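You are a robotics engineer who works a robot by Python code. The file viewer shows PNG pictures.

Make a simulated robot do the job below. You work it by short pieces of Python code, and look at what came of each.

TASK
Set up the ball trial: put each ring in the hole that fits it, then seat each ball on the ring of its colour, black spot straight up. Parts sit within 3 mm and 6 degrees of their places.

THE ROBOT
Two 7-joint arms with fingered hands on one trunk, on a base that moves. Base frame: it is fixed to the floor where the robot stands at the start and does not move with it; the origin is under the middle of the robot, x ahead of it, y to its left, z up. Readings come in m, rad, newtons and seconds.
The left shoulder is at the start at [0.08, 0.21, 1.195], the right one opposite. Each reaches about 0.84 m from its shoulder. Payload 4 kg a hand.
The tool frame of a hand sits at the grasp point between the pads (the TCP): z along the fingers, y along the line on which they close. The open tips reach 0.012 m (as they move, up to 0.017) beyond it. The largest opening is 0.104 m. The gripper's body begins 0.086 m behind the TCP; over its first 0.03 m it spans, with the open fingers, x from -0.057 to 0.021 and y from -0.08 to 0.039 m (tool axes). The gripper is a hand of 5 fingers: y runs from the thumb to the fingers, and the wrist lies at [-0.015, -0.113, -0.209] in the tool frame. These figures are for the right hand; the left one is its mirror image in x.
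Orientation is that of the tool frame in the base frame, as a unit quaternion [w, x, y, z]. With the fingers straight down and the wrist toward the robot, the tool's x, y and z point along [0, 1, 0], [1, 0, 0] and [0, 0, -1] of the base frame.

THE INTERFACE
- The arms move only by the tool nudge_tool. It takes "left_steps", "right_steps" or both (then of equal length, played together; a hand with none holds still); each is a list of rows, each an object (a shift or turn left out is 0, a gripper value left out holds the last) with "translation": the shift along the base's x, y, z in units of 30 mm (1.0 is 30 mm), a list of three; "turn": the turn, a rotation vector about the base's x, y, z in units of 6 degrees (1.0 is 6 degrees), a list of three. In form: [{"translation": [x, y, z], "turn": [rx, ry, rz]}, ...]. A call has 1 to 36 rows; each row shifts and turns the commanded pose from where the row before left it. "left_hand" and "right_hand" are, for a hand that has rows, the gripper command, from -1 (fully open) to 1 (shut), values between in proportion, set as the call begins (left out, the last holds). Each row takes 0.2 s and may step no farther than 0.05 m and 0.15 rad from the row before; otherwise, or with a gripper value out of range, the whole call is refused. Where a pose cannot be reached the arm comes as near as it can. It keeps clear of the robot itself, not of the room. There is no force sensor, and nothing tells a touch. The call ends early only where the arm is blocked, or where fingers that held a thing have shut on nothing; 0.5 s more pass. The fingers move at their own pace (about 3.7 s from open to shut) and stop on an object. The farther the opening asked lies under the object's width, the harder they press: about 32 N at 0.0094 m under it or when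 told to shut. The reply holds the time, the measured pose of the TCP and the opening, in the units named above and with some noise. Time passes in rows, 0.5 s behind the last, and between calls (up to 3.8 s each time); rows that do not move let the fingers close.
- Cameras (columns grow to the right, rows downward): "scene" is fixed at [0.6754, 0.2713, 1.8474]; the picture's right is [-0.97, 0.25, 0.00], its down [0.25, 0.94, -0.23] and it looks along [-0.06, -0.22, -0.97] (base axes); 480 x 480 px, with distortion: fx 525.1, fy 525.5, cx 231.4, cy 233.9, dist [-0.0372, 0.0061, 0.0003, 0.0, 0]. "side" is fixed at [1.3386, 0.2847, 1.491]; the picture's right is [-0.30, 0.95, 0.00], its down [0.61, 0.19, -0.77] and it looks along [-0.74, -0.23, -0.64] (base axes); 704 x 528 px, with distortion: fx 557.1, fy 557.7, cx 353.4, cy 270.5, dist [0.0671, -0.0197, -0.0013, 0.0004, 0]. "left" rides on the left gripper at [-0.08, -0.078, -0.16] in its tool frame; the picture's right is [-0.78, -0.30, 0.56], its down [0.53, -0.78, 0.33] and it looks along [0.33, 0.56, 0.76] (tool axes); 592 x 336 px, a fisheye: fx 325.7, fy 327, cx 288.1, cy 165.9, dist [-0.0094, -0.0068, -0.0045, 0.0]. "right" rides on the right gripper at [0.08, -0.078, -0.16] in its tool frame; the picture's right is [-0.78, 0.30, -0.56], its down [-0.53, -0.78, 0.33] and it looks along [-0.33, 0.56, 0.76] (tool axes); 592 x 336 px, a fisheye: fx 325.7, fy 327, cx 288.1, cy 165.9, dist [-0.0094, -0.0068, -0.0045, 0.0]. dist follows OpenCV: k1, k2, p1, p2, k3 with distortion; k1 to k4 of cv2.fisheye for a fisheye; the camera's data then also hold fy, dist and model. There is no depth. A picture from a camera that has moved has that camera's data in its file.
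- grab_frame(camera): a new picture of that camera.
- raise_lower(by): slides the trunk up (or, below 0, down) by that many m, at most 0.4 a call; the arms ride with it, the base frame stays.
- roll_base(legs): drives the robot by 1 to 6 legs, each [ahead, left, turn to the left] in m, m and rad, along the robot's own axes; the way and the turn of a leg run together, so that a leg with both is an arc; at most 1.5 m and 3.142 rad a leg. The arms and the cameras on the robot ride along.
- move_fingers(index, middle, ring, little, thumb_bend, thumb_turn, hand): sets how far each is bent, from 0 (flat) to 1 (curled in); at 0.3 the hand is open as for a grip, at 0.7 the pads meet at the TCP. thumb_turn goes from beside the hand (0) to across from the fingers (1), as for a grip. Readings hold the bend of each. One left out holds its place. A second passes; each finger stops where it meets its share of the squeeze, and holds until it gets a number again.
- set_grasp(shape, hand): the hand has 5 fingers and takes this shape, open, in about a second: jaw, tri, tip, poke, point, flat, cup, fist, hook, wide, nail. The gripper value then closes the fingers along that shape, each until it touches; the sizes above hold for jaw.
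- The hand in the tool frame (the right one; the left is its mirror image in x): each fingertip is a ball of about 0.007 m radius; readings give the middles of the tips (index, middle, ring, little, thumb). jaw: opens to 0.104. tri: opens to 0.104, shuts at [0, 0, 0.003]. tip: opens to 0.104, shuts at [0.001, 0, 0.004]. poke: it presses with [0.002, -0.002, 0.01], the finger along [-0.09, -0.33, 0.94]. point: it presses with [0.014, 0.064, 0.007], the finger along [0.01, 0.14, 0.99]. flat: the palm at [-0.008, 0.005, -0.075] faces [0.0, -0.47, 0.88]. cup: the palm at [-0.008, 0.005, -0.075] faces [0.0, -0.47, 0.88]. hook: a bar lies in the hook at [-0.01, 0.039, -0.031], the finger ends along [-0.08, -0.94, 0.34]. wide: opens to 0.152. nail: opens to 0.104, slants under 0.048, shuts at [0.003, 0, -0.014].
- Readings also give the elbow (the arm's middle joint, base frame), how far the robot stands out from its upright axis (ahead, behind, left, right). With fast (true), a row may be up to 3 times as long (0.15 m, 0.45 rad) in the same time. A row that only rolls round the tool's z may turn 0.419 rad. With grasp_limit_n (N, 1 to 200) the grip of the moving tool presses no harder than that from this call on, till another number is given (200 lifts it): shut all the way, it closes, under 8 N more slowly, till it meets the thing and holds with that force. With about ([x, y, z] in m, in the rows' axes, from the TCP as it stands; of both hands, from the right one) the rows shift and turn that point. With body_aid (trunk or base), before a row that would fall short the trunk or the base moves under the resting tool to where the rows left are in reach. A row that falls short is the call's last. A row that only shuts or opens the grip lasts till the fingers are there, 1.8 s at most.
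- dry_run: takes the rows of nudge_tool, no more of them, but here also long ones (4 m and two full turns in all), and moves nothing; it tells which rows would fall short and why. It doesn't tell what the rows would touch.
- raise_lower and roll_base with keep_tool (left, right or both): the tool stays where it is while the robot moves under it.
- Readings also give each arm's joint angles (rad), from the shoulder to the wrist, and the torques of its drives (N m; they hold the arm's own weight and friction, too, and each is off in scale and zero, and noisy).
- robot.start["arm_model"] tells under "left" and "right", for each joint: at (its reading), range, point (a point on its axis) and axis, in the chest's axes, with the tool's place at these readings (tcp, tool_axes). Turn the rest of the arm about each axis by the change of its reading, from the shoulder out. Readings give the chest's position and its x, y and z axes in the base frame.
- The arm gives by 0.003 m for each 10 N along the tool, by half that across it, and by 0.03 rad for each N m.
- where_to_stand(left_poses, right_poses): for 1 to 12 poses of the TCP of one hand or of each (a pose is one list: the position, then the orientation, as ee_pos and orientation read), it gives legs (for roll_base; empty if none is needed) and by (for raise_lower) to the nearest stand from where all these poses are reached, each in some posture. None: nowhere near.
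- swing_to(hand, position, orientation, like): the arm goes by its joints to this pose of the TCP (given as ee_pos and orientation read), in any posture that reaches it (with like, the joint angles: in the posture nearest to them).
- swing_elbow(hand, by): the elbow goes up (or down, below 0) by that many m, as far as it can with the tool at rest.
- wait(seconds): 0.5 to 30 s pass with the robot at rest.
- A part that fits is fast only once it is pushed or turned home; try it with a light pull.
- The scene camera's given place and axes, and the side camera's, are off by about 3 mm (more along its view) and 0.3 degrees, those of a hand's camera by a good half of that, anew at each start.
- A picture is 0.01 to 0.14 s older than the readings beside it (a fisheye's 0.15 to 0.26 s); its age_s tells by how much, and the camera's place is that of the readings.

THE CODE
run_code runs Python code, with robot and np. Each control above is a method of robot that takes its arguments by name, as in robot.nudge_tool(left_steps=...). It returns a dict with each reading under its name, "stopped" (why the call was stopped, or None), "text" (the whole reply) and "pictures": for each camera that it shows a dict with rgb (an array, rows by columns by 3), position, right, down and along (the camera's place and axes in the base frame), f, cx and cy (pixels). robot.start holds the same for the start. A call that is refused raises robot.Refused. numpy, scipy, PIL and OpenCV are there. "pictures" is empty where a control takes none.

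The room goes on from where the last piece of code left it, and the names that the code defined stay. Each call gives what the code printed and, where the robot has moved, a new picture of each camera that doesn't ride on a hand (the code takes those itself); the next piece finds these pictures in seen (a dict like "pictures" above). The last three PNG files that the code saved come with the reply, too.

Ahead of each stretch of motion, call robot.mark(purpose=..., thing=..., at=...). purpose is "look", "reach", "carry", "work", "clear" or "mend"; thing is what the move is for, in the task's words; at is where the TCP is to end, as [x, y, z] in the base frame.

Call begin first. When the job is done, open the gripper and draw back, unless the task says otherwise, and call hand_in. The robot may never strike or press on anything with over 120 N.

Request:
begin()

```text
The code runs in /workdir/runs/start0.
time: 0.0
left_ee_pos: [0.3955, 0.3371, 1.1257]
left_orientation: [0.0, 0.708, 0.707, -0.002]
left_gripper_width: 0.1036
left_shape: jaw
left_bend: [0.3, 0.3, 0.3, 0.3, 0.3, 0.97]
left_fingertips: [[-0.0064, 0.0584, 0.0032], [0.0106, 0.0582, 0.0039], [0.0288, 0.0598, 0.0002], [0.0437, 0.057, -0.0192], [-0.0003, -0.0586, 0.0017]]
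left_joint angles: [1.203, 1.253, -0.6, 2.033, 1.237, -2.012, 0.412]
left_joint torques: [0.46, 9.28, 2.73, -0.03, -0.45, 0.78, -0.03]
left_elbow: [0.1702, 0.4744, 1.0873]
right_ee_pos: [0.5207, -0.1087, 1.1584]
right_orientation: [0.0, 0.707, 0.708, -0.002]
right_gripper_width: 0.1036
right_shape: jaw
right_bend: [0.3, 0.3, 0.3, 0.3, 0.3, 0.97]
right_fingertips: [[0.0058, 0.0575, 0.0027], [-0.0102, 0.0589, 0.0039], [-0.0279, 0.0596, -0.0001], [-0.043, 0.057, -0.0188], [0.0007, -0.0587, 0.0021]]
right_joint angles: [-0.698, 1.342, 0.541, 1.655, -0.848, -2.014, -0.363]
right_joint torques: [-1.08, 11.46, -2.68, 1.44, 0.36, 0.72, -0.04]
right_elbow: [0.2933, -0.0161, 1.1134]
trunk travel left (down, up): [-0.57, 0.27]
robot x, y, heading: [-0.0028, 0.0013, -0.0]
stands out: [0.596, 0.27, 0.55, 0.299]
chest position: [0.0016, 0.0013, 1.1954]
chest axes: [[1.0, 0.0, -0.0024], [0.0, 1.0, -0.0014], [0.0024, 0.0014, 1.0]]
at 0 s; pictures: scene, side
```

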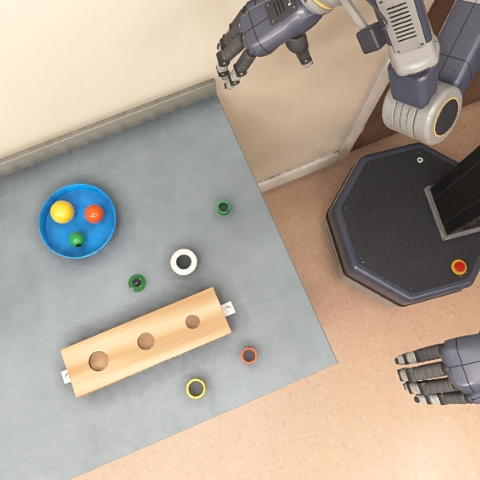

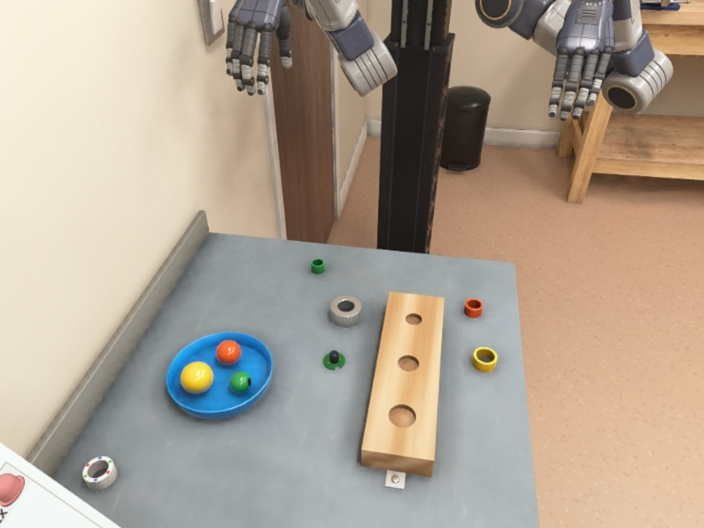

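```python
import cv2, json
from PIL import Image
print(robot.start.keys())
for k,v in robot.start['pictures'].items():
    print(k,{a:b for a,b in v.items() if a!='rgb'})
print(robot.start['arm_model'])
P=robot.start['pictures']
def save(img,name,s=1,box=None):
    if box: img=img[box[1]:box[3],box[0]:box[2]]
    im=Image.fromarray(np.ascontiguousarray(img)); im=im.resize((int(im.width*s),int(im.height*s)),Image.BICUBIC); im.save(name)
save(P['scene']['rgb'],'a.png',4,(20,160,300,420))
save(P['side']['rgb'],'b.png',3,(140,230,540,510))
print([m for m in dir(robot) if not m.startswith('_')])
```

```text
dict_keys(['stopped', 'text', 'time', 'left_ee_pos', 'left_orientation', 'left_gripper_width', 'left_shape', 'left_bend', 'left_fingertips', 'left_joint angles', 'left_joint torques', 'left_elbow', 'right_ee_pos', 'right_orientation', 'right_gripper_width', 'right_shape', 'right_bend', 'right_fingertips', 'right_joint angles', 'right_joint torques', 'right_elbow', 'trunk travel left (down, up)', 'robot x, y, heading', 'stands out', 'chest position', 'chest axes', 'pictures', 'arm_model'])
scene {'position': array([0.6754, 0.2713, 1.8474]), 'right': array([-0.9671,  0.2546,  0.    ]), 'down': array([ 0.2478,  0.9413, -0.2294]), 'along': array([-0.0584, -0.2219, -0.9733]), 'f': 525.1, 'cx': 231.4, 'cy': 233.9, 'fy': 525.5, 'dist': array([-0.0372,  0.0061,  0.0003,  0.    ,  0.    ]), 'model': 'radial', 'age_s': 0.034}
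right {'position': array([ 0.442 , -0.0275,  1.318 ]), 'right': array([ 0.2974, -0.7745,  0.5584]), 'down': array([-0.7758, -0.5369, -0.3316]), 'along': array([ 0.5565, -0.3346, -0.7604]), 'f': 325.7, 'cx': 288.1, 'cy': 165.9, 'fy': 327.0, 'dist': array([-0.0094, -0.0068, -0.0045,  0.    ]), 'model': 'fisheye', 'age_s': 0.195}
left {'position': array([0.3189, 0.2561, 1.2867]), 'right': array([-0.2958, -0.777 , -0.5557]), 'down': array([-0.778 ,  0.5335, -0.3318]), 'along': array([ 0.5544,  0.3341, -0.7623]), 'f': 325.7, 'cx': 288.1, 'cy': 165.9, 'fy': 327.0, 'dist': array([-0.0094, -0.0068, -0.0045,  0.    ]), 'model': 'fisheye', 'age_s': 0.241}
side {'position': array([1.3386, 0.2847, 1.491 ]), 'right': array([-0.3032,  0.9529,  0.    ]), 'down': array([ 0.6063,  0.1929, -0.7715]), 'along': array([-0.7352, -0.2339, -0.6362]), 'f': 557.1, 'cx': 353.4, 'cy': 270.5, 'fy': 557.7, 'dist': array([ 0.0671, -0.0197, -0.0013,  0.0004,  0.    ]), 'model': 'radial', 'age_s': 0.027}
{'left': {'at': [1.20323, 1.25297, -0.60109, 2.03366, 1.23814, -2.01324, 0.4126], 'range': [[-1.8675, 1.8675], [-1.15192, 2.16421], [-2.56563, 2.56563], [0.03491, 2.56563], [-2.86234, 2.86234], [-2.00713, 2.00713], [-3.00197, 3.00197]], 'point': [[0.077, 0.2082, 0.0706], [0.0771, 0.2083, 0.0006], [0.1079, 0.2881, -0.0274], [0.1674, 0.4736, -0.1083], [0.1942, 0.4225, -0.029], [0.2759, 0.3484, 0.1426], [0.3183, 0.3484, 0.0868]], 'axis': [[-0.0024, -0.0014, 1.0], [0.9332, -0.3594, 0.0017], [-0.3421, -0.8869, 0.3105], [0.7074, -0.4606, -0.5361], [-0.4006, 0.3636, -0.841], [-0.3193, -0.9157, -0.2438], [-0.6046, -0.0013, 0.7965]], 'slides': [False, False, False, False, False, False, False], 'tcp': [0.3901, 0.3337, -0.0663], 'tool_axes': [[-0.0001, 1.0, 0.0015], [1.0, 0.0001, 0.0035], [0.0035, 0.0015, -1.0]]},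 'right': {'at': [-0.69761, 1.34198, 0.54088, 1.65527, -0.84858, -2.01428, -0.36338], 'range': [[-1.8675, 1.8675], [-1.15192, 2.16421], [-2.56563, 2.56563], [0.03491, 2.56563], [-2.86234, 2.86234], [-2.00713, 2.00713], [-3.00197, 3.00197]], 'point': [[0.077, -0.2118, 0.07], [0.0771, -0.2117, 0.0], [0.1444, -0.1554, -0.0202], [0.2917, -0.0185, -0.084], [0.3156, -0.0615, 0.0009], [0.3999, -0.1273, 0.1746], [0.4422, -0.1272, 0.1188]], 'axis': [[0.0024, 0.0014, -1.0], [0.6424, -0.7664, 0.0005], [0.7469, 0.626, -0.2241], [0.4625, -0.7313, -0.5013], [0.413, -0.3227, 0.8517], [-0.2831, -0.9343, -0.2168], [0.6047, 0.0015, -0.7964]], 'slides': [False, False, False, False, False, False, False], 'tcp': [0.5141, -0.1119, -0.0342], 'tool_axes': [[0.0, 1.0, 0.0019], [1.0, 0.0, 0.0037], [0.0037, 0.0019, -1.0]]}}
['Refused', 'start']
at 0 s; pictures: a.png, b.png
```

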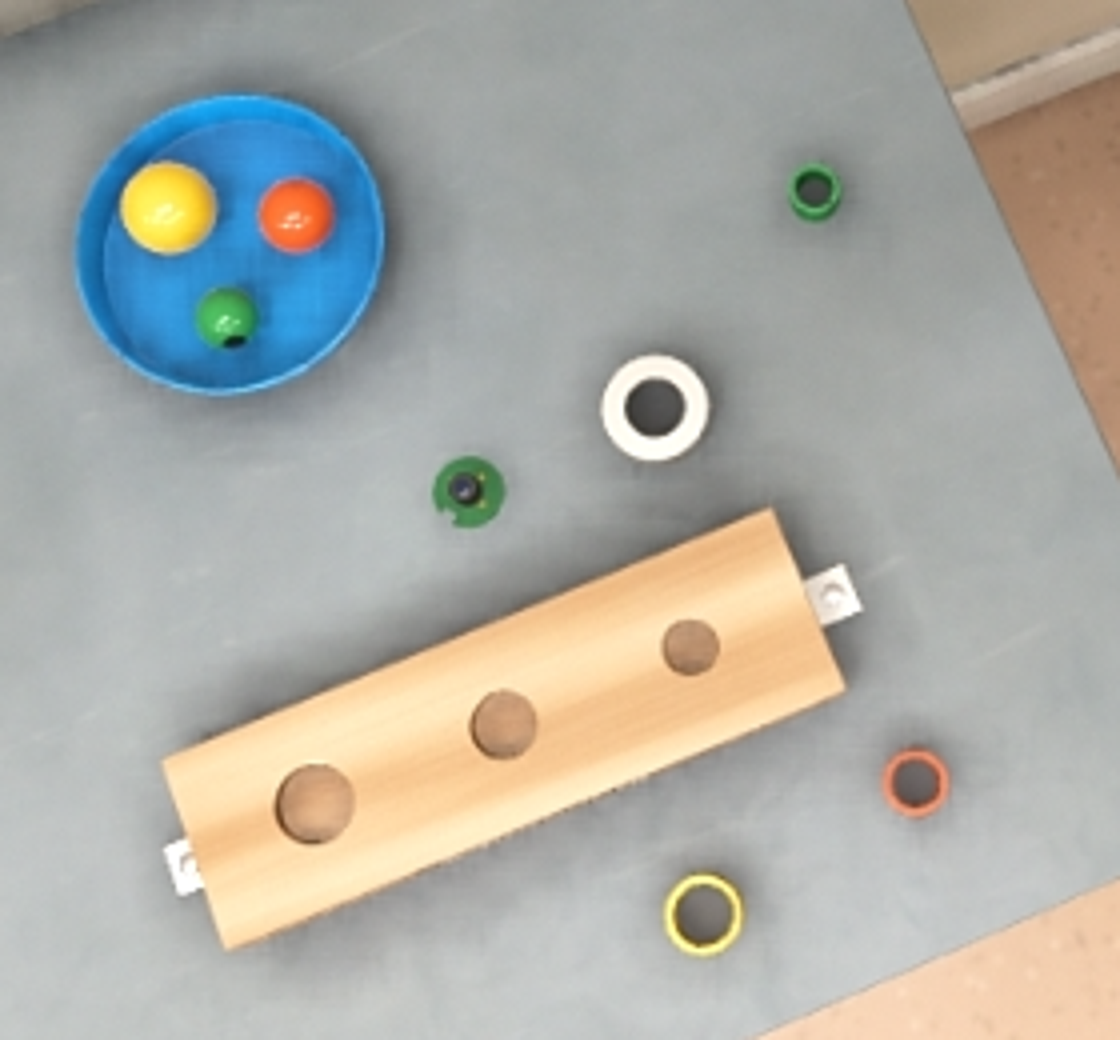

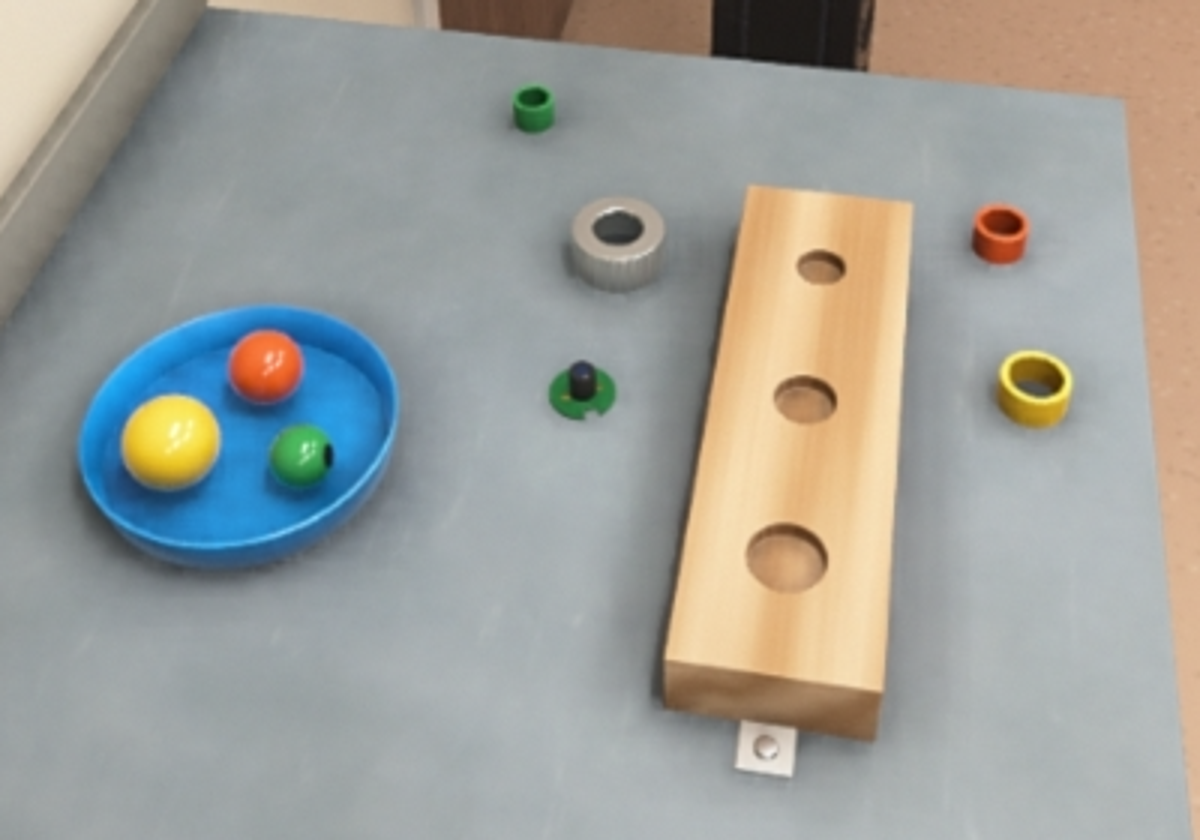

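```python
from scipy.spatial.transform import Rotation as Rot
from scipy.optimize import least_squares
def Rc(c): return np.array([c['right'],c['down'],c['along']])
def K(c): return np.array([[c['f'],0,c['cx']],[0,c['fy'],c['cy']],[0,0,1.]])
def proj(c,X):
    X=np.atleast_2d(np.array(X,float)); p=(X-c['position'])@Rc(c).T
    d=c['dist']
    if c['model']=='fisheye':
        r=np.hypot(p[:,0],p[:,1]); th=np.arctan2(r,p[:,2]); td=th*(1+d[0]*th**2+d[1]*th**4+d[2]*th**6+d[3]*th**8)
        s=td/np.maximum(r,1e-12); x=p[:,0]*s;y=p[:,1]*s
    else:
        a=p[:,0]/p[:,2];b=p[:,1]/p[:,2];r2=a*a+b*b;k=1+d[0]*r2+d[1]*r2**2+d[4]*r2**3
        x=a*k+2*d[2]*a*b+d[3]*(r2+2*a*a); y=b*k+d[2]*(r2+2*b*b)+2*d[3]*a*b
    return np.stack([c['f']*x+c['cx'],c['fy']*y+c['cy']],1)
def rays(c,uv):
    uv=np.array(uv,float).reshape(-1,1,2)
    if c['model']=='fisheye':
        x=(uv[:,0,0]-c['cx'])/c['f'];y=(uv[:,0,1]-c['cy'])/c['fy'];td=np.hypot(x,y);th=td.copy();d=c['dist']
        for i in range(20): th=td/(1+d[0]*th**2+d[1]*th**4+d[2]*th**6+d[3]*th**8)
        s=np.sin(th)/np.maximum(td,1e-12); v=np.stack([x*s,y*s,np.cos(th)],1)
    else:
        n=cv2.undistortPoints(uv,K(c),np.array(c['dist'],float))[:,0]; v=np.c_[n,np.ones(len(n))]
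    v=v@Rc(c); return v/np.linalg.norm(v,axis=1,keepdims=True)
def onz(c,uv,z):
    v=rays(c,uv); t=(z-c['position'][2])/v[:,2]; return c['position']+v*t[:,None]
def tri(*pairs):
    A=np.zeros((3,3));b=np.zeros(3)
    for c,uv in pairs:
        v=rays(c,uv)[0];M=np.eye(3)-np.outer(v,v);A+=M;b+=M@c['position']
    X=np.linalg.solve(A,b); return X,[np.round(proj(c,X)[0]-uv,1) for c,uv in pairs]
def grab(cam,n=1):
    L=[robot.grab_frame(camera=cam)['pictures'][cam] for i in range(n)]
    c=dict(L[-1]); c['rgbf']=np.mean([l['rgb'].astype(float) for l in L],0); c['rgb']=np.clip(c['rgbf']+.5,0,255).astype(np.uint8)
    for k in ['position','right','down','along']: c[k]=np.mean([l[k] for l in L],0)
    return c
np.set_printoptions(precision=4,suppress=True)
r=robot.grab_frame(camera='scene'); print(r['text'])
S0=grab('scene',8);D0=grab('side',8);L0=grab('left',3);R0=grab('right',3)
save(np.vstack([L0['rgb'],R0['rgb']]),'a.png',2)
save(S0['rgb'],'b.png',8,(30,170,130,270))
save(D0['rgb'],'c.png',8,(160,320,280,430))
f=lambda x,y:(20+(x+.5)/4-.5,160+(y+.5)/4-.5); g=lambda x,y:(140+(x+.5)/3-.5,230+(y+.5)/3-.5)
for n,a,b in [('c1',(772,507),(749,185)),('c2',(846,688),(913,203)),('c3',(162,763),(665,659)),('c4',(228,950),(884,692)),('h1',(691,647),(821,267)),('h2',(504,724),(806,399)),('h3',(315,804),(787,558)),('Y',(168,208),(171,442)),('O',(296,215),(266,367)),('G',(227,318),(302,457)),('rg',(815,188),(534,95)),('ro',(916,782),(1001,219)),('ry',(704,914),(1035,374)),('tab',(0,0),(1124,98))]:
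    if n=='tab': print(tri((S0,(337,362)),(D0,g(*b))));continue
    print(n,tri((S0,f(*a)),(D0,g(*b))))
```

```text
taken
c1 (array([0.6765, 0.1374, 0.8895]), [array([-0.4, -1.1]), array([1.3, 0.3])])
c2 (array([0.6644, 0.2247, 0.89  ]), [array([-0.4, -1.4]), array([1.6, 0.3])])
c3 (array([0.9683, 0.1796, 0.8929]), [array([-0.5, -1.4]), array([2.1, 0.5])])
c4 (array([0.9552, 0.266 , 0.8921]), [array([-0.3, -1.3]), array([2. , 0.5])])
h1 (array([0.7275, 0.1892, 0.8907]), [array([-0.5, -1.4]), array([1.7, 0.4])])
h2 (array([0.8165, 0.2018, 0.8916]), [array([-0.4, -1.2]), array([1.5, 0.3])])
h3 (array([0.9056, 0.2145, 0.8919]), [array([-0.4, -1.3]), array([1.7, 0.4])])
Y (array([ 0.9214, -0.0754,  0.881 ]), [array([-0.3, -0.5]), array([0.8, 0.2])])
O (array([ 0.8633, -0.0579,  0.8765]), [array([-0.3, -0.6]), array([0.8, 0.2])])
G (array([ 0.9059, -0.0175,  0.8732]), [array([-0.3, -0.6]), array([0.9, 0.2])])
rg (array([ 0.6184, -0.0093,  0.872 ]), [array([-0.4, -0.9]), array([1. , 0.3])])
ro (array([0.6443, 0.2716, 0.8737]), [array([-0.6, -1.9]), array([2.2, 0.4])])
ry (array([0.7509, 0.3032, 0.8737]), [array([-0.5, -1.9]), array([2.4, 0.4])])
(array([0.4889, 0.3258, 0.8521]), [array([-0.5, -1.8]), array([1.9, 0.2])])
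at 0 s; pictures: a.png, b.png, c.png
```

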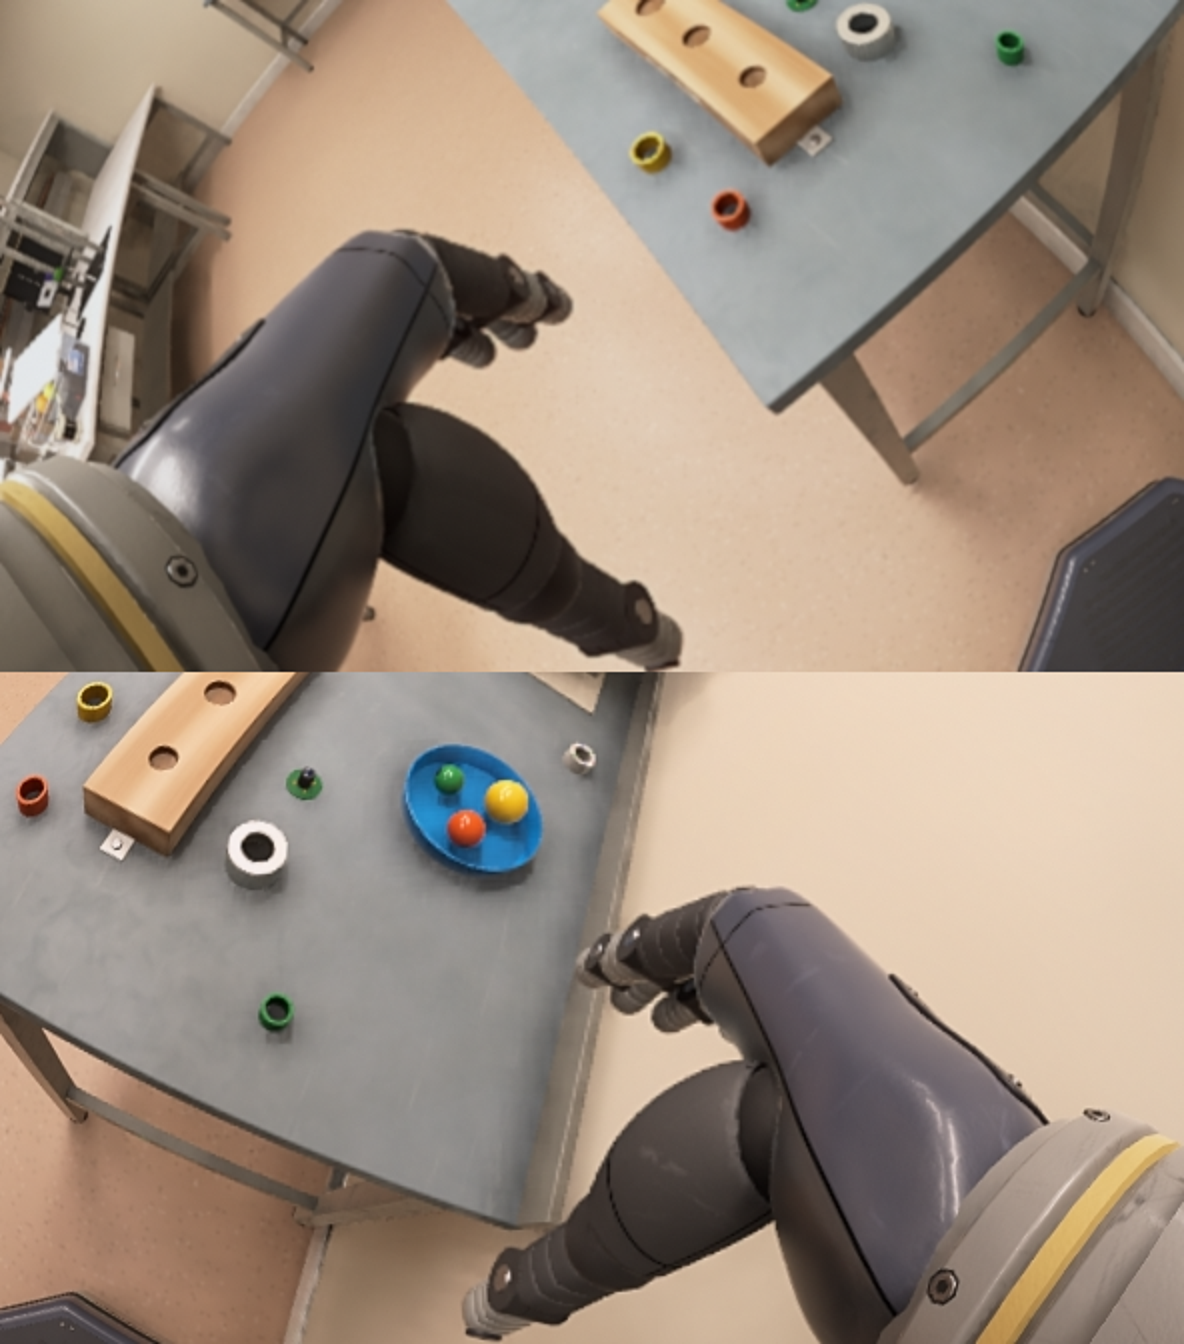

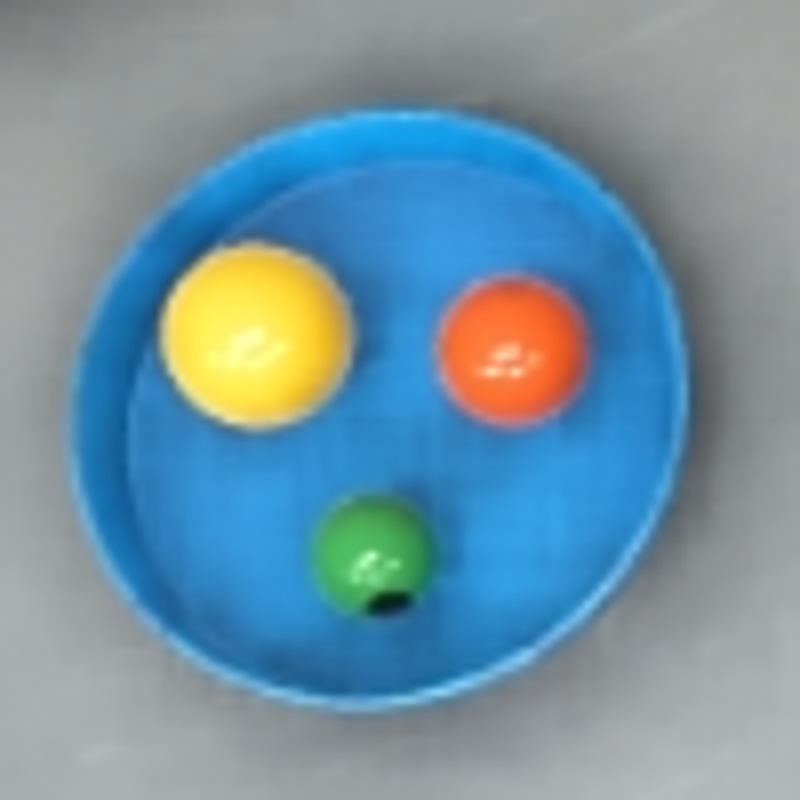

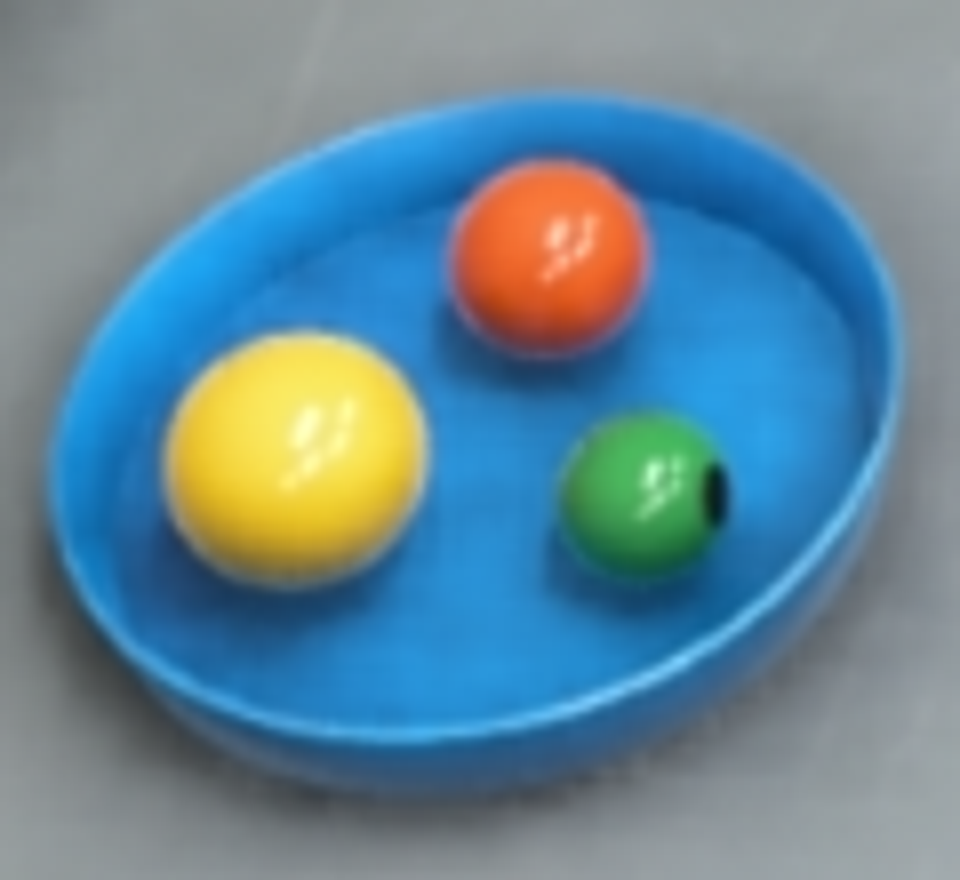

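```python
def crop(c,X,h=20,s=8,uv=None,overlay=None):
    u=proj(c,X)[0] if uv is None else np.array(uv); x0=int(round(u[0]))-h;y0=int(round(u[1]))-h
    M=np.array([[s,0,-(x0-.5)*s-.5],[0,s,-(y0-.5)*s-.5]],float)
    im=cv2.warpAffine(c['rgb'],M,(2*h*s,2*h*s),flags=cv2.INTER_CUBIC)
    if overlay is not None:
        for O in overlay:
            for p in proj(c,O):
                q=M@np.r_[p,1]
                if np.all(np.abs(q)<1e4): cv2.circle(im,(int(round(q[0])),int(round(q[1]))),1,(255,0,255),-1)
    cv2.putText(im,f'{x0},{y0}',(2,12),0,.45,(255,255,255),1)
    return im
pts={'rg':[.6184,-.0093,.865],'ro':[.6443,.2716,.865],'ry':[.7509,.3032,.865],'h1':[.7275,.1892,.8907],'h2':[.8165,.2018,.8916],'h3':[.9056,.2145,.8919]}
save(np.vstack([np.hstack([crop(c,pts[k],18,9) for c in (S0,D0,L0,R0)]) for k in ['rg','ro','ry']]),'a.png')
save(np.vstack([np.hstack([crop(c,pts[k],18,9) for c in (S0,D0,L0,R0)]) for k in ['h1','h2','h3']]),'b.png')
save(crop(R0,[.9,-.05,.87],45,10),'c.png')
```

```text
at 0 s; pictures: a.png, b.png, c.png
```

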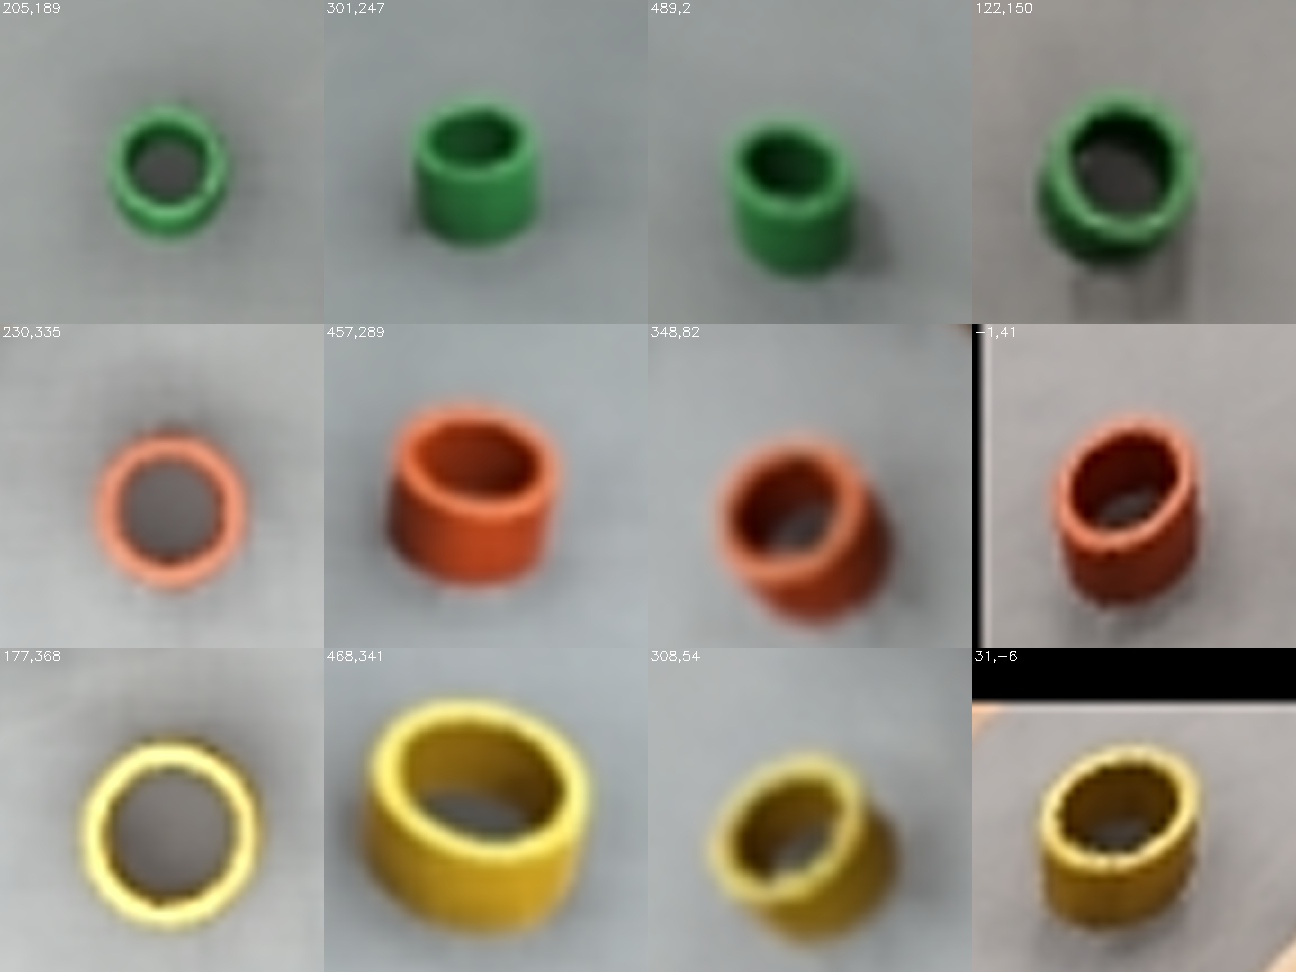

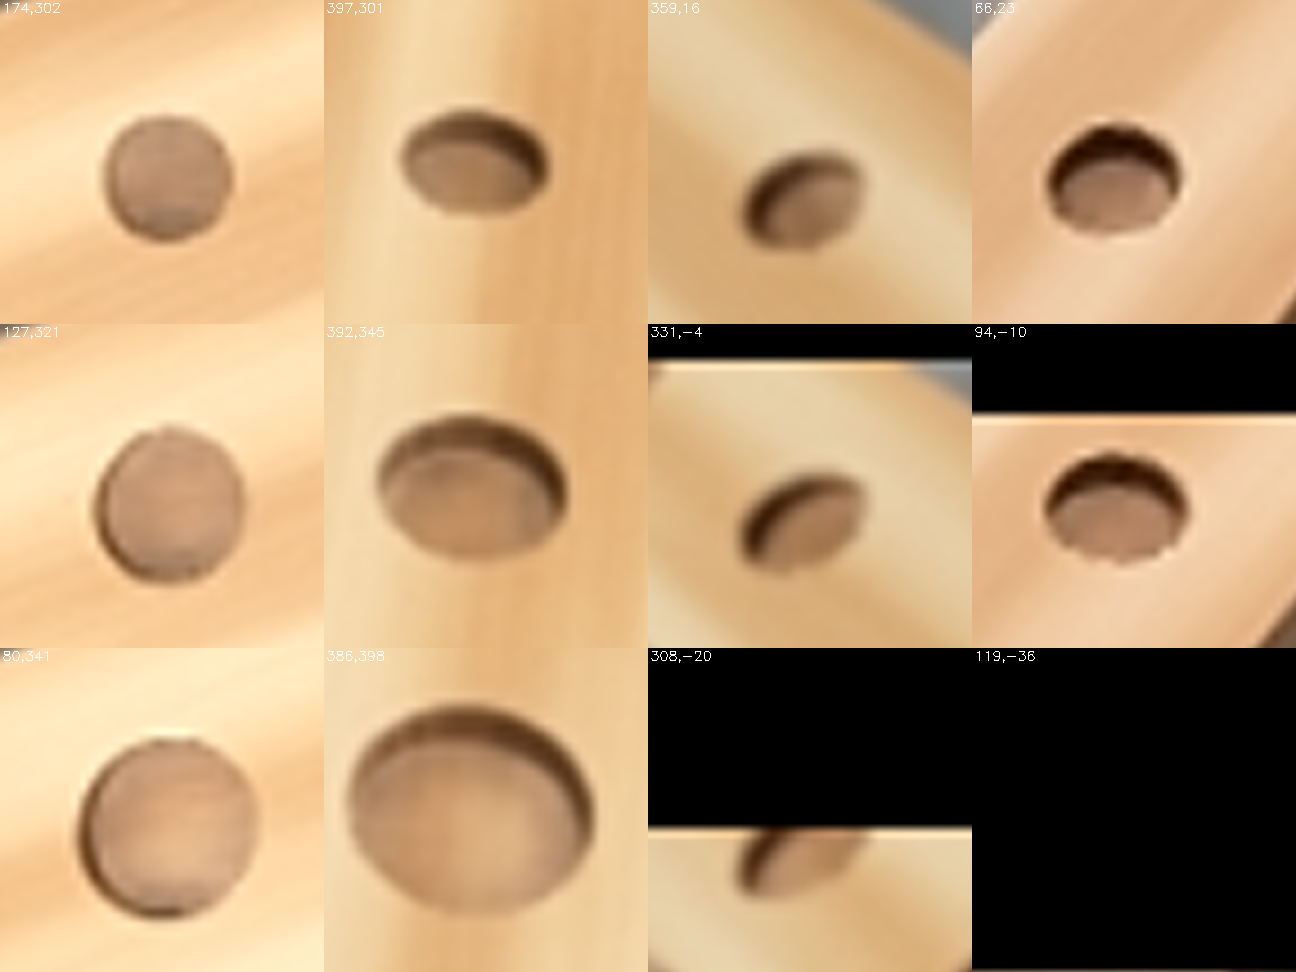

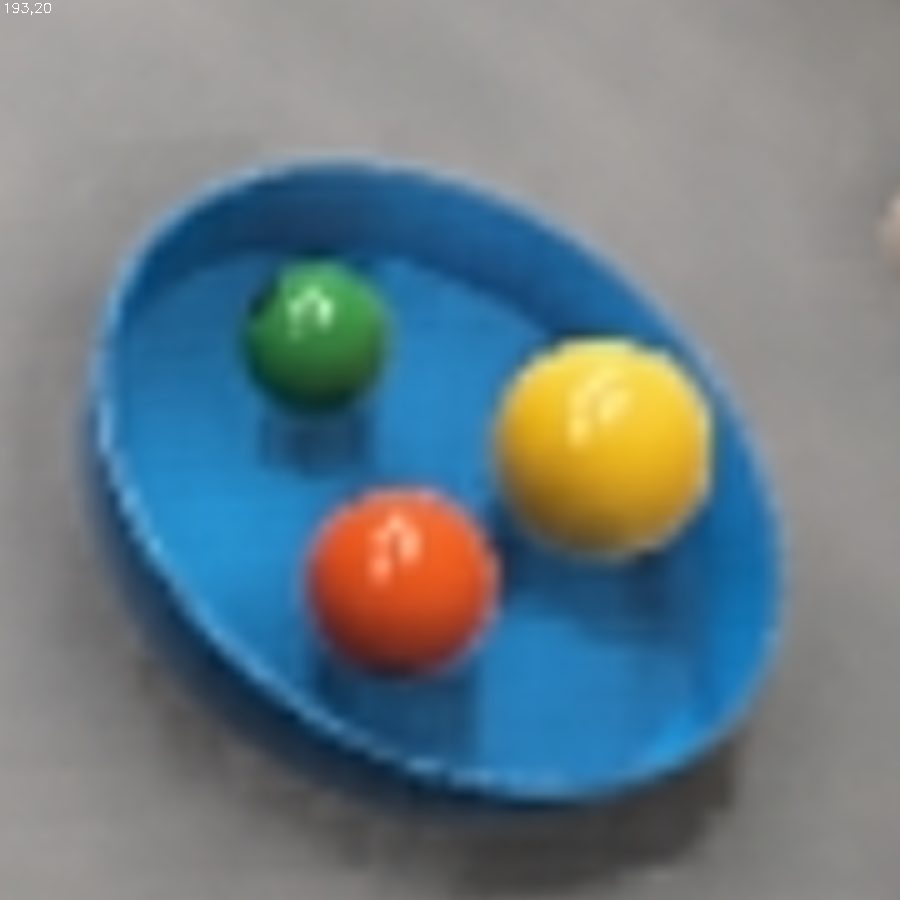

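```python
from scipy.ndimage import map_coordinates, gaussian_filter
def adj(c,p):
    # p: rotvec in camera axes (3), shift in camera axes (3)
    R=Rc(c); R2=Rot.from_rotvec(p[:3]).as_matrix().T@R; d=dict(c); d['right'],d['down'],d['along']=R2; d['position']=c['position']+p[3:]@R; return d
def circ(C,r,n=(0,0,1),N=48):
    n=np.array(n,float);n/=np.linalg.norm(n);a=np.cross(n,[0,1,0.01]);a/=np.linalg.norm(a);b=np.cross(n,a);t=np.arange(N)*2*np.pi/N
    return np.array(C)+r*(np.outer(np.cos(t),a)+np.outer(np.sin(t),b))
def sil(c,C,r,N=48):
    v=np.array(C)-c['position'];d=np.linalg.norm(v); return circ(np.array(C)-v/d*r*r/d,r*np.sqrt(1-r*r/d/d),v,N)
def edges(c,X,w=2.,sign=0,thr=8,off=(0,0)):
    u=proj(c,X)+off;t=np.roll(u,-1,0)-np.roll(u,1,0);n=np.c_[t[:,1],-t[:,0]];n/=np.linalg.norm(n,axis=1,keepdims=True)
    if np.mean(np.sum(n*(u-u.mean(0)),1))<0:n=-n
    s=np.arange(-w-.5,w+.51,.1);P=u[:,None]+s[None,:,None]*n[:,None]
    I=np.stack([map_coordinates(c['rgbf'][...,k],[P[...,1],P[...,0]],order=3,mode='nearest') for k in range(3)],-1)
    G=I[:,10:]-I[:,:-10]; ss=s[5:-5]
    m=np.linalg.norm(G,axis=2) if sign==0 else sign*G.sum(2)/1.7
    k=m.argmax(1);H,W=c['rgb'].shape[:2]
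    e=u+ss[k][:,None]*n
    ok=(m.max(1)>thr)&(k>0)&(k<len(ss)-1)&(e[:,0]>1)&(e[:,1]>1)&(e[:,0]<W-2)&(e[:,1]<H-2)
    return e,ok
def cdist(c,X,e):
    u=proj(c,X);d=np.linalg.norm(e[:,None]-u[None],axis=2);k=d.argmin(1)
    t=np.roll(u,-1,0)-np.roll(u,1,0);n=np.c_[t[:,1],-t[:,0]];n/=np.linalg.norm(n,axis=1,keepdims=True)
    return np.sum((e-u[k])*n[k],1)
cams0={'S':S0,'D':D0,'L':L0,'R':R0}
def cp(o,xy,col,row): return (o[0]+(xy[0]-324*col+.5)/9-.5,o[1]+(xy[1]-324*row+.5)/9-.5)
obs={'rg':{'S':cp((205,189),(167,163),0,0),'D':cp((301,247),(477,138),1,0),'L':cp((489,2),(789,165),2,0),'R':cp((122,150),(1122,162),3,0)},
'ro':{'S':cp((230,335),(171,510),0,1),'D':cp((457,289),(476,460),1,1),'L':cp((348,82),(791,510),2,1),'R':cp((-1,41),(1124,480),3,1)},
'ry':{'S':cp((177,368),(170,835),0,2),'D':cp((468,341),(481,781),1,2),'L':cp((308,54),(786,828),2,2),'R':cp((31,-6),(1120,808),3,2)},
'h1':{'S':cp((174,302),(168,179),0,0),'D':cp((397,301),(475,163),1,0),'L':cp((359,16),(803,201),2,0),'R':cp((66,23),(1114,180),3,0)},
'h2':{'S':cp((127,321),(170,506),0,1),'D':cp((392,345),(473,488),1,1),'L':cp((331,-4),(802,524),2,1),'R':cp((94,-10),(1116,509),3,1)},
'h3':{'S':cp((80,341),(168,828),0,2),'D':cp((386,398),(472,809),1,2)},
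'Y':{'S':f(168,208),'D':g(171,442),'R':(193+60.3-.45,20+44.9-.45)},'O':{'S':f(296,215),'D':g(266,367),'R':(193+40.2-.45,20+58.3-.45)},'G':{'S':f(227,318),'D':g(302,457),'R':(193+31.6-.45,20+33.7-.45)}}
names=list(obs);cn=list(cams0)
sig={'S':np.r_[[.004]*3,.003,.003,.005],'D':np.r_[[.004]*3,.003,.003,.005],'L':np.r_[[.0025]*3,.0017,.0017,.003],'R':np.r_[[.0025]*3,.0017,.0017,.003]}
def res(p):
    C={k:adj(cams0[k],p[6*i:6*i+6]) for i,k in enumerate(cn)};X=p[24:].reshape(-1,3)
    r=[p[6*i:6*i+6]/sig[k] for i,k in enumerate(cn)]
    for j,n in enumerate(names):
        for k,uv in obs[n].items(): r.append((proj(C[k],X[j])[0]-uv)/.25)
    r.append(np.diff(X[:3,2])/.0002);r.append(np.diff(X[3:6,2])/.0002)
    return np.concatenate(r)
X0=np.array([tri(*[(cams0[k],uv) for k,uv in obs[n].items()])[0] for n in names])
s=least_squares(res,np.r_[np.zeros(24),X0.ravel()],x_scale=.001)
print(s.cost,s.x[:24].reshape(4,6));XX=dict(zip(names,s.x[24:].reshape(-1,3)));print(XX)
cal={k:s.x[6*i:6*i+6] for i,k in enumerate(cn)}
C0={k:adj(cams0[k],cal[k]) for k in cn}
rad={'rg':.009,'ro':.012,'ry':.0155,'h1':.0135,'h2':.016,'h3':.019,'Y':.023,'O':.019,'G':.015}
for n in names:
    for k in obs[n]:
        c=C0[k];mk=(lambda X,r:sil(c,X,r)) if n in 'YOG' else (lambda X,r:circ(X,r))
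        e,ok=edges(c,mk(XX[n],rad[n]),1.3 if n[0]!='h' else 1.2,sign=0 if n in 'YOG' else 1)
        q=least_squares(lambda p:cdist(c,mk(XX[n]+[p[0],p[1],0],p[2]),e[ok]),[0,0,rad[n]],x_scale=.001,loss='soft_l1',f_scale=.2)
        print(n,k,ok.sum(),np.round(q.x*1e3,2),round(np.std(q.fun),2))
```

```text
8.82261275288906 [[-0.     -0.0006 -0.0032  0.0014  0.0007  0.0051]
 [-0.0016  0.0019 -0.0003  0.0034  0.0015 -0.0038]
 [ 0.0012  0.0019  0.0019  0.0007 -0.0005 -0.0013]
 [ 0.0001 -0.0004  0.0014  0.0008 -0.0001 -0.0007]]
{'rg': array([ 0.6178, -0.0069,  0.8676]), 'ro': array([0.6428, 0.2749, 0.8676]), 'ry': array([0.7498, 0.307 , 0.8676]), 'h1': array([0.7261, 0.1922, 0.8865]), 'h2': array([0.8151, 0.2048, 0.8865]), 'h3': array([0.9042, 0.2174, 0.8865]), 'Y': array([ 0.9206, -0.0737,  0.8757]), 'O': array([ 0.8625, -0.0558,  0.8719]), 'G': array([ 0.9053, -0.0151,  0.8686])}
rg S 48 [ 0.43 -0.32  9.23] 0.1
rg D 48 [ 0.3  -0.11  8.93] 0.1
rg L 48 [0.21 0.07 8.74] 0.12
rg R 48 [-0.35 -0.25  9.09] 0.17
ro S 48 [ 0.08  0.27 11.2 ] 0.11
ro D 48 [-0.06  0.23 10.83] 0.16
ro L 36 [ 0.72  0.39 10.55] 0.12
ro R 48 [ 0.1   0.22 11.14] 0.07
ry S 42 [-0.19  0.05 13.67] 0.11
ry D 19 [-0.11 -0.18 13.44] 0.07
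ry L 13 [ 0.46  0.04 12.45] 0.08
ry R 46 [-0.23  0.07 13.37] 0.1
h1 S 48 [ 0.18 -0.11 12.86] 0.14
h1 D 48 [-0.01 -0.21 12.56] 0.11
h1 L 48 [-0.17 -0.1  12.37] 0.11
h1 R 48 [-0.33 -0.17 12.77] 0.14
h2 S 48 [ 0.21 -0.2  15.28] 0.13
h2 D 48 [-0.   -0.32 14.95] 0.1
h2 L 48 [ 0.01  0.01 14.5 ] 0.13
h2 R 48 [-0.19 -0.   15.08] 0.17
h3 S 48 [ 0.1  -0.02 17.82] 0.11
h3 D 39 [ 0.04 -0.18 17.81] 0.11
Y S 48 [-0.29  0.01 22.11] 0.13
Y D 48 [ 0.06 -0.1  22.12] 0.12
Y R 47 [ 0.14 -0.21 21.89] 0.27
O S 48 [ 0.07  0.23 17.51] 0.26
O D 33 [ 0.11 -0.17 18.23] 0.31
O R 44 [ 0.38  0.12 17.56] 0.25
G S 48 [-0.6  -0.36 14.17] 0.15
G D 44 [-0.59 -0.67 14.15] 0.18
G R 47 [-0.13  0.42 14.67] 0.26
at 0 s; pictures: none, as the robot has not moved
```

```python
S,D,L,R=[C0[k] for k in 'SDLR']
print('table corners',tri((S,(337,362)),(D,g(1124,98)),(L,(385,202))),tri((S,(217,96)),(D,(209,232)),(R,(260,278))))
print('splash top',tri((S,(214,78)),(D,(203,210))))
print('baseboard',onz(S,[(262,193),(338,163)],0),onz(D,[(340,215),(365,140)],0))
print('leg foot L',onz(L,[(455,240),(543,156)],0),onz(R,[(38,223)],0))
for z in (.15,.2,.25,.3): print('bar',z,onz(L,[(455,222),(545,138)],z),onz(R,[(42,214),(158,266)],z))
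for z in (0.05,.2,.3): print('base',z,onz(S,[(326,218),(342,275),(360,158),(395,306),(425,143)],z))
print('grey',tri((S,f(655,407)),(D,g(618,228)),(R,(128.5,87.5))),'pcb',tri((S,f(464,487)),(D,g(582,368))))
# dish rim
p=np.array([.895,-.047,.875,.072])
for it in range(3):
    E=[(c,)+edges(c,circ(p[:3],p[3],N=90),4 if it==0 else 2) for c in (S,D,R)]
    q=least_squares(lambda p:np.concatenate([cdist(c,circ(p[:3],p[3],N=180),e[ok]) for c,e,ok in E]),p,x_scale=.001,loss='soft_l1',f_scale=.3);p=q.x
print('dish',p);dish=p
save(np.hstack([crop(c,p[:3],60,4,overlay=[circ(p[:3],p[3]),circ([p[0],p[1],.854],p[3]-.008)]) for c in (S,D,R)]),'a.png')
ro={'rg':.012,'ro':.0142,'ry':.0168}
save(np.vstack([np.hstack([crop(c,XX[k]-[0,0,.01],18,9,overlay=[circ(XX[k],ro[k]),circ(XX[k]-[0,0,.02],ro[k])]) for c in (S,D,L,R)]) for k in ['rg','ro','ry']]),'b.png')
save(D0['rgb'],'c.png',3,(200,0,704,180))
```

```text
table corners (array([0.4874, 0.3274, 0.8482]), [array([-0.2, -0.5]), array([-1.1, -0. ]), array([-1.7,  1. ])]) (array([ 0.5693, -0.2544,  0.8457]), [array([-0.4, -2.2]), array([-0.3, -0.1]), array([-3., -1.])])
splash top (array([ 0.5708, -0.2586,  0.8986]), [array([0.6, 1.2]), array([-1.3, -0.6])])
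baseboard [[ 0.4171 -0.2701  0.    ]
 [ 0.1113 -0.312  -0.    ]] [[-0.755  -0.4398  0.    ]
 [-1.5346 -0.5489  0.    ]]
leg foot L [[ 0.5222  0.2777  0.    ]
 [ 0.5972 -0.2103  0.    ]] [[0.5235 0.2716 0.    ]]
bar 0.15 [[ 0.5529  0.2456  0.15  ]
 [ 0.6123 -0.2058  0.15  ]] [[ 0.5489  0.2412  0.15  ]
 [ 0.6153 -0.2103  0.15  ]]
bar 0.2 [[ 0.5426  0.246   0.2   ]
 [ 0.5994 -0.1855  0.2   ]] [[ 0.5443  0.2297  0.2   ]
 [ 0.6079 -0.2025  0.2   ]]
bar 0.25 [[ 0.5323  0.2464  0.25  ]
 [ 0.5864 -0.1653  0.25  ]] [[ 0.5397  0.2182  0.25  ]
 [ 0.6005 -0.1947  0.25  ]]
bar 0.3 [[ 0.522   0.2468  0.3   ]
 [ 0.5735 -0.145   0.3   ]] [[ 0.5351  0.2067  0.3   ]
 [ 0.593  -0.1869  0.3   ]]
base 0.05 [[ 0.2293 -0.1094  0.05  ]
 [ 0.2349  0.0991  0.05  ]
 [ 0.0429 -0.2946  0.05  ]
 [ 0.0909  0.247   0.05  ]
 [-0.2083 -0.291   0.05  ]]
base 0.2 [[ 0.2665 -0.0776  0.2   ]
 [ 0.2716  0.1135  0.2   ]
 [ 0.0957 -0.2473  0.2   ]
 [ 0.1397  0.249   0.2   ]
 [-0.1345 -0.244   0.2   ]]
base 0.3 [[ 0.2913 -0.0563  0.3   ]
 [ 0.2961  0.1231  0.3   ]
 [ 0.1309 -0.2157  0.3   ]
 [ 0.1722  0.2504  0.3   ]
 [-0.0852 -0.2126  0.3   ]]
grey (array([0.7167, 0.0789, 0.8733]), [array([0.1, 0. ]), array([-0.1, -0. ]), array([ 0., -0.])]) pcb (array([0.8124, 0.0918, 0.8674]), [array([-0.1, -0.1]), array([0.2, 0. ])])
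dish [ 0.8956 -0.0522  0.872   0.0734]
at 0 s; pictures: a.png, b.png, c.png
```

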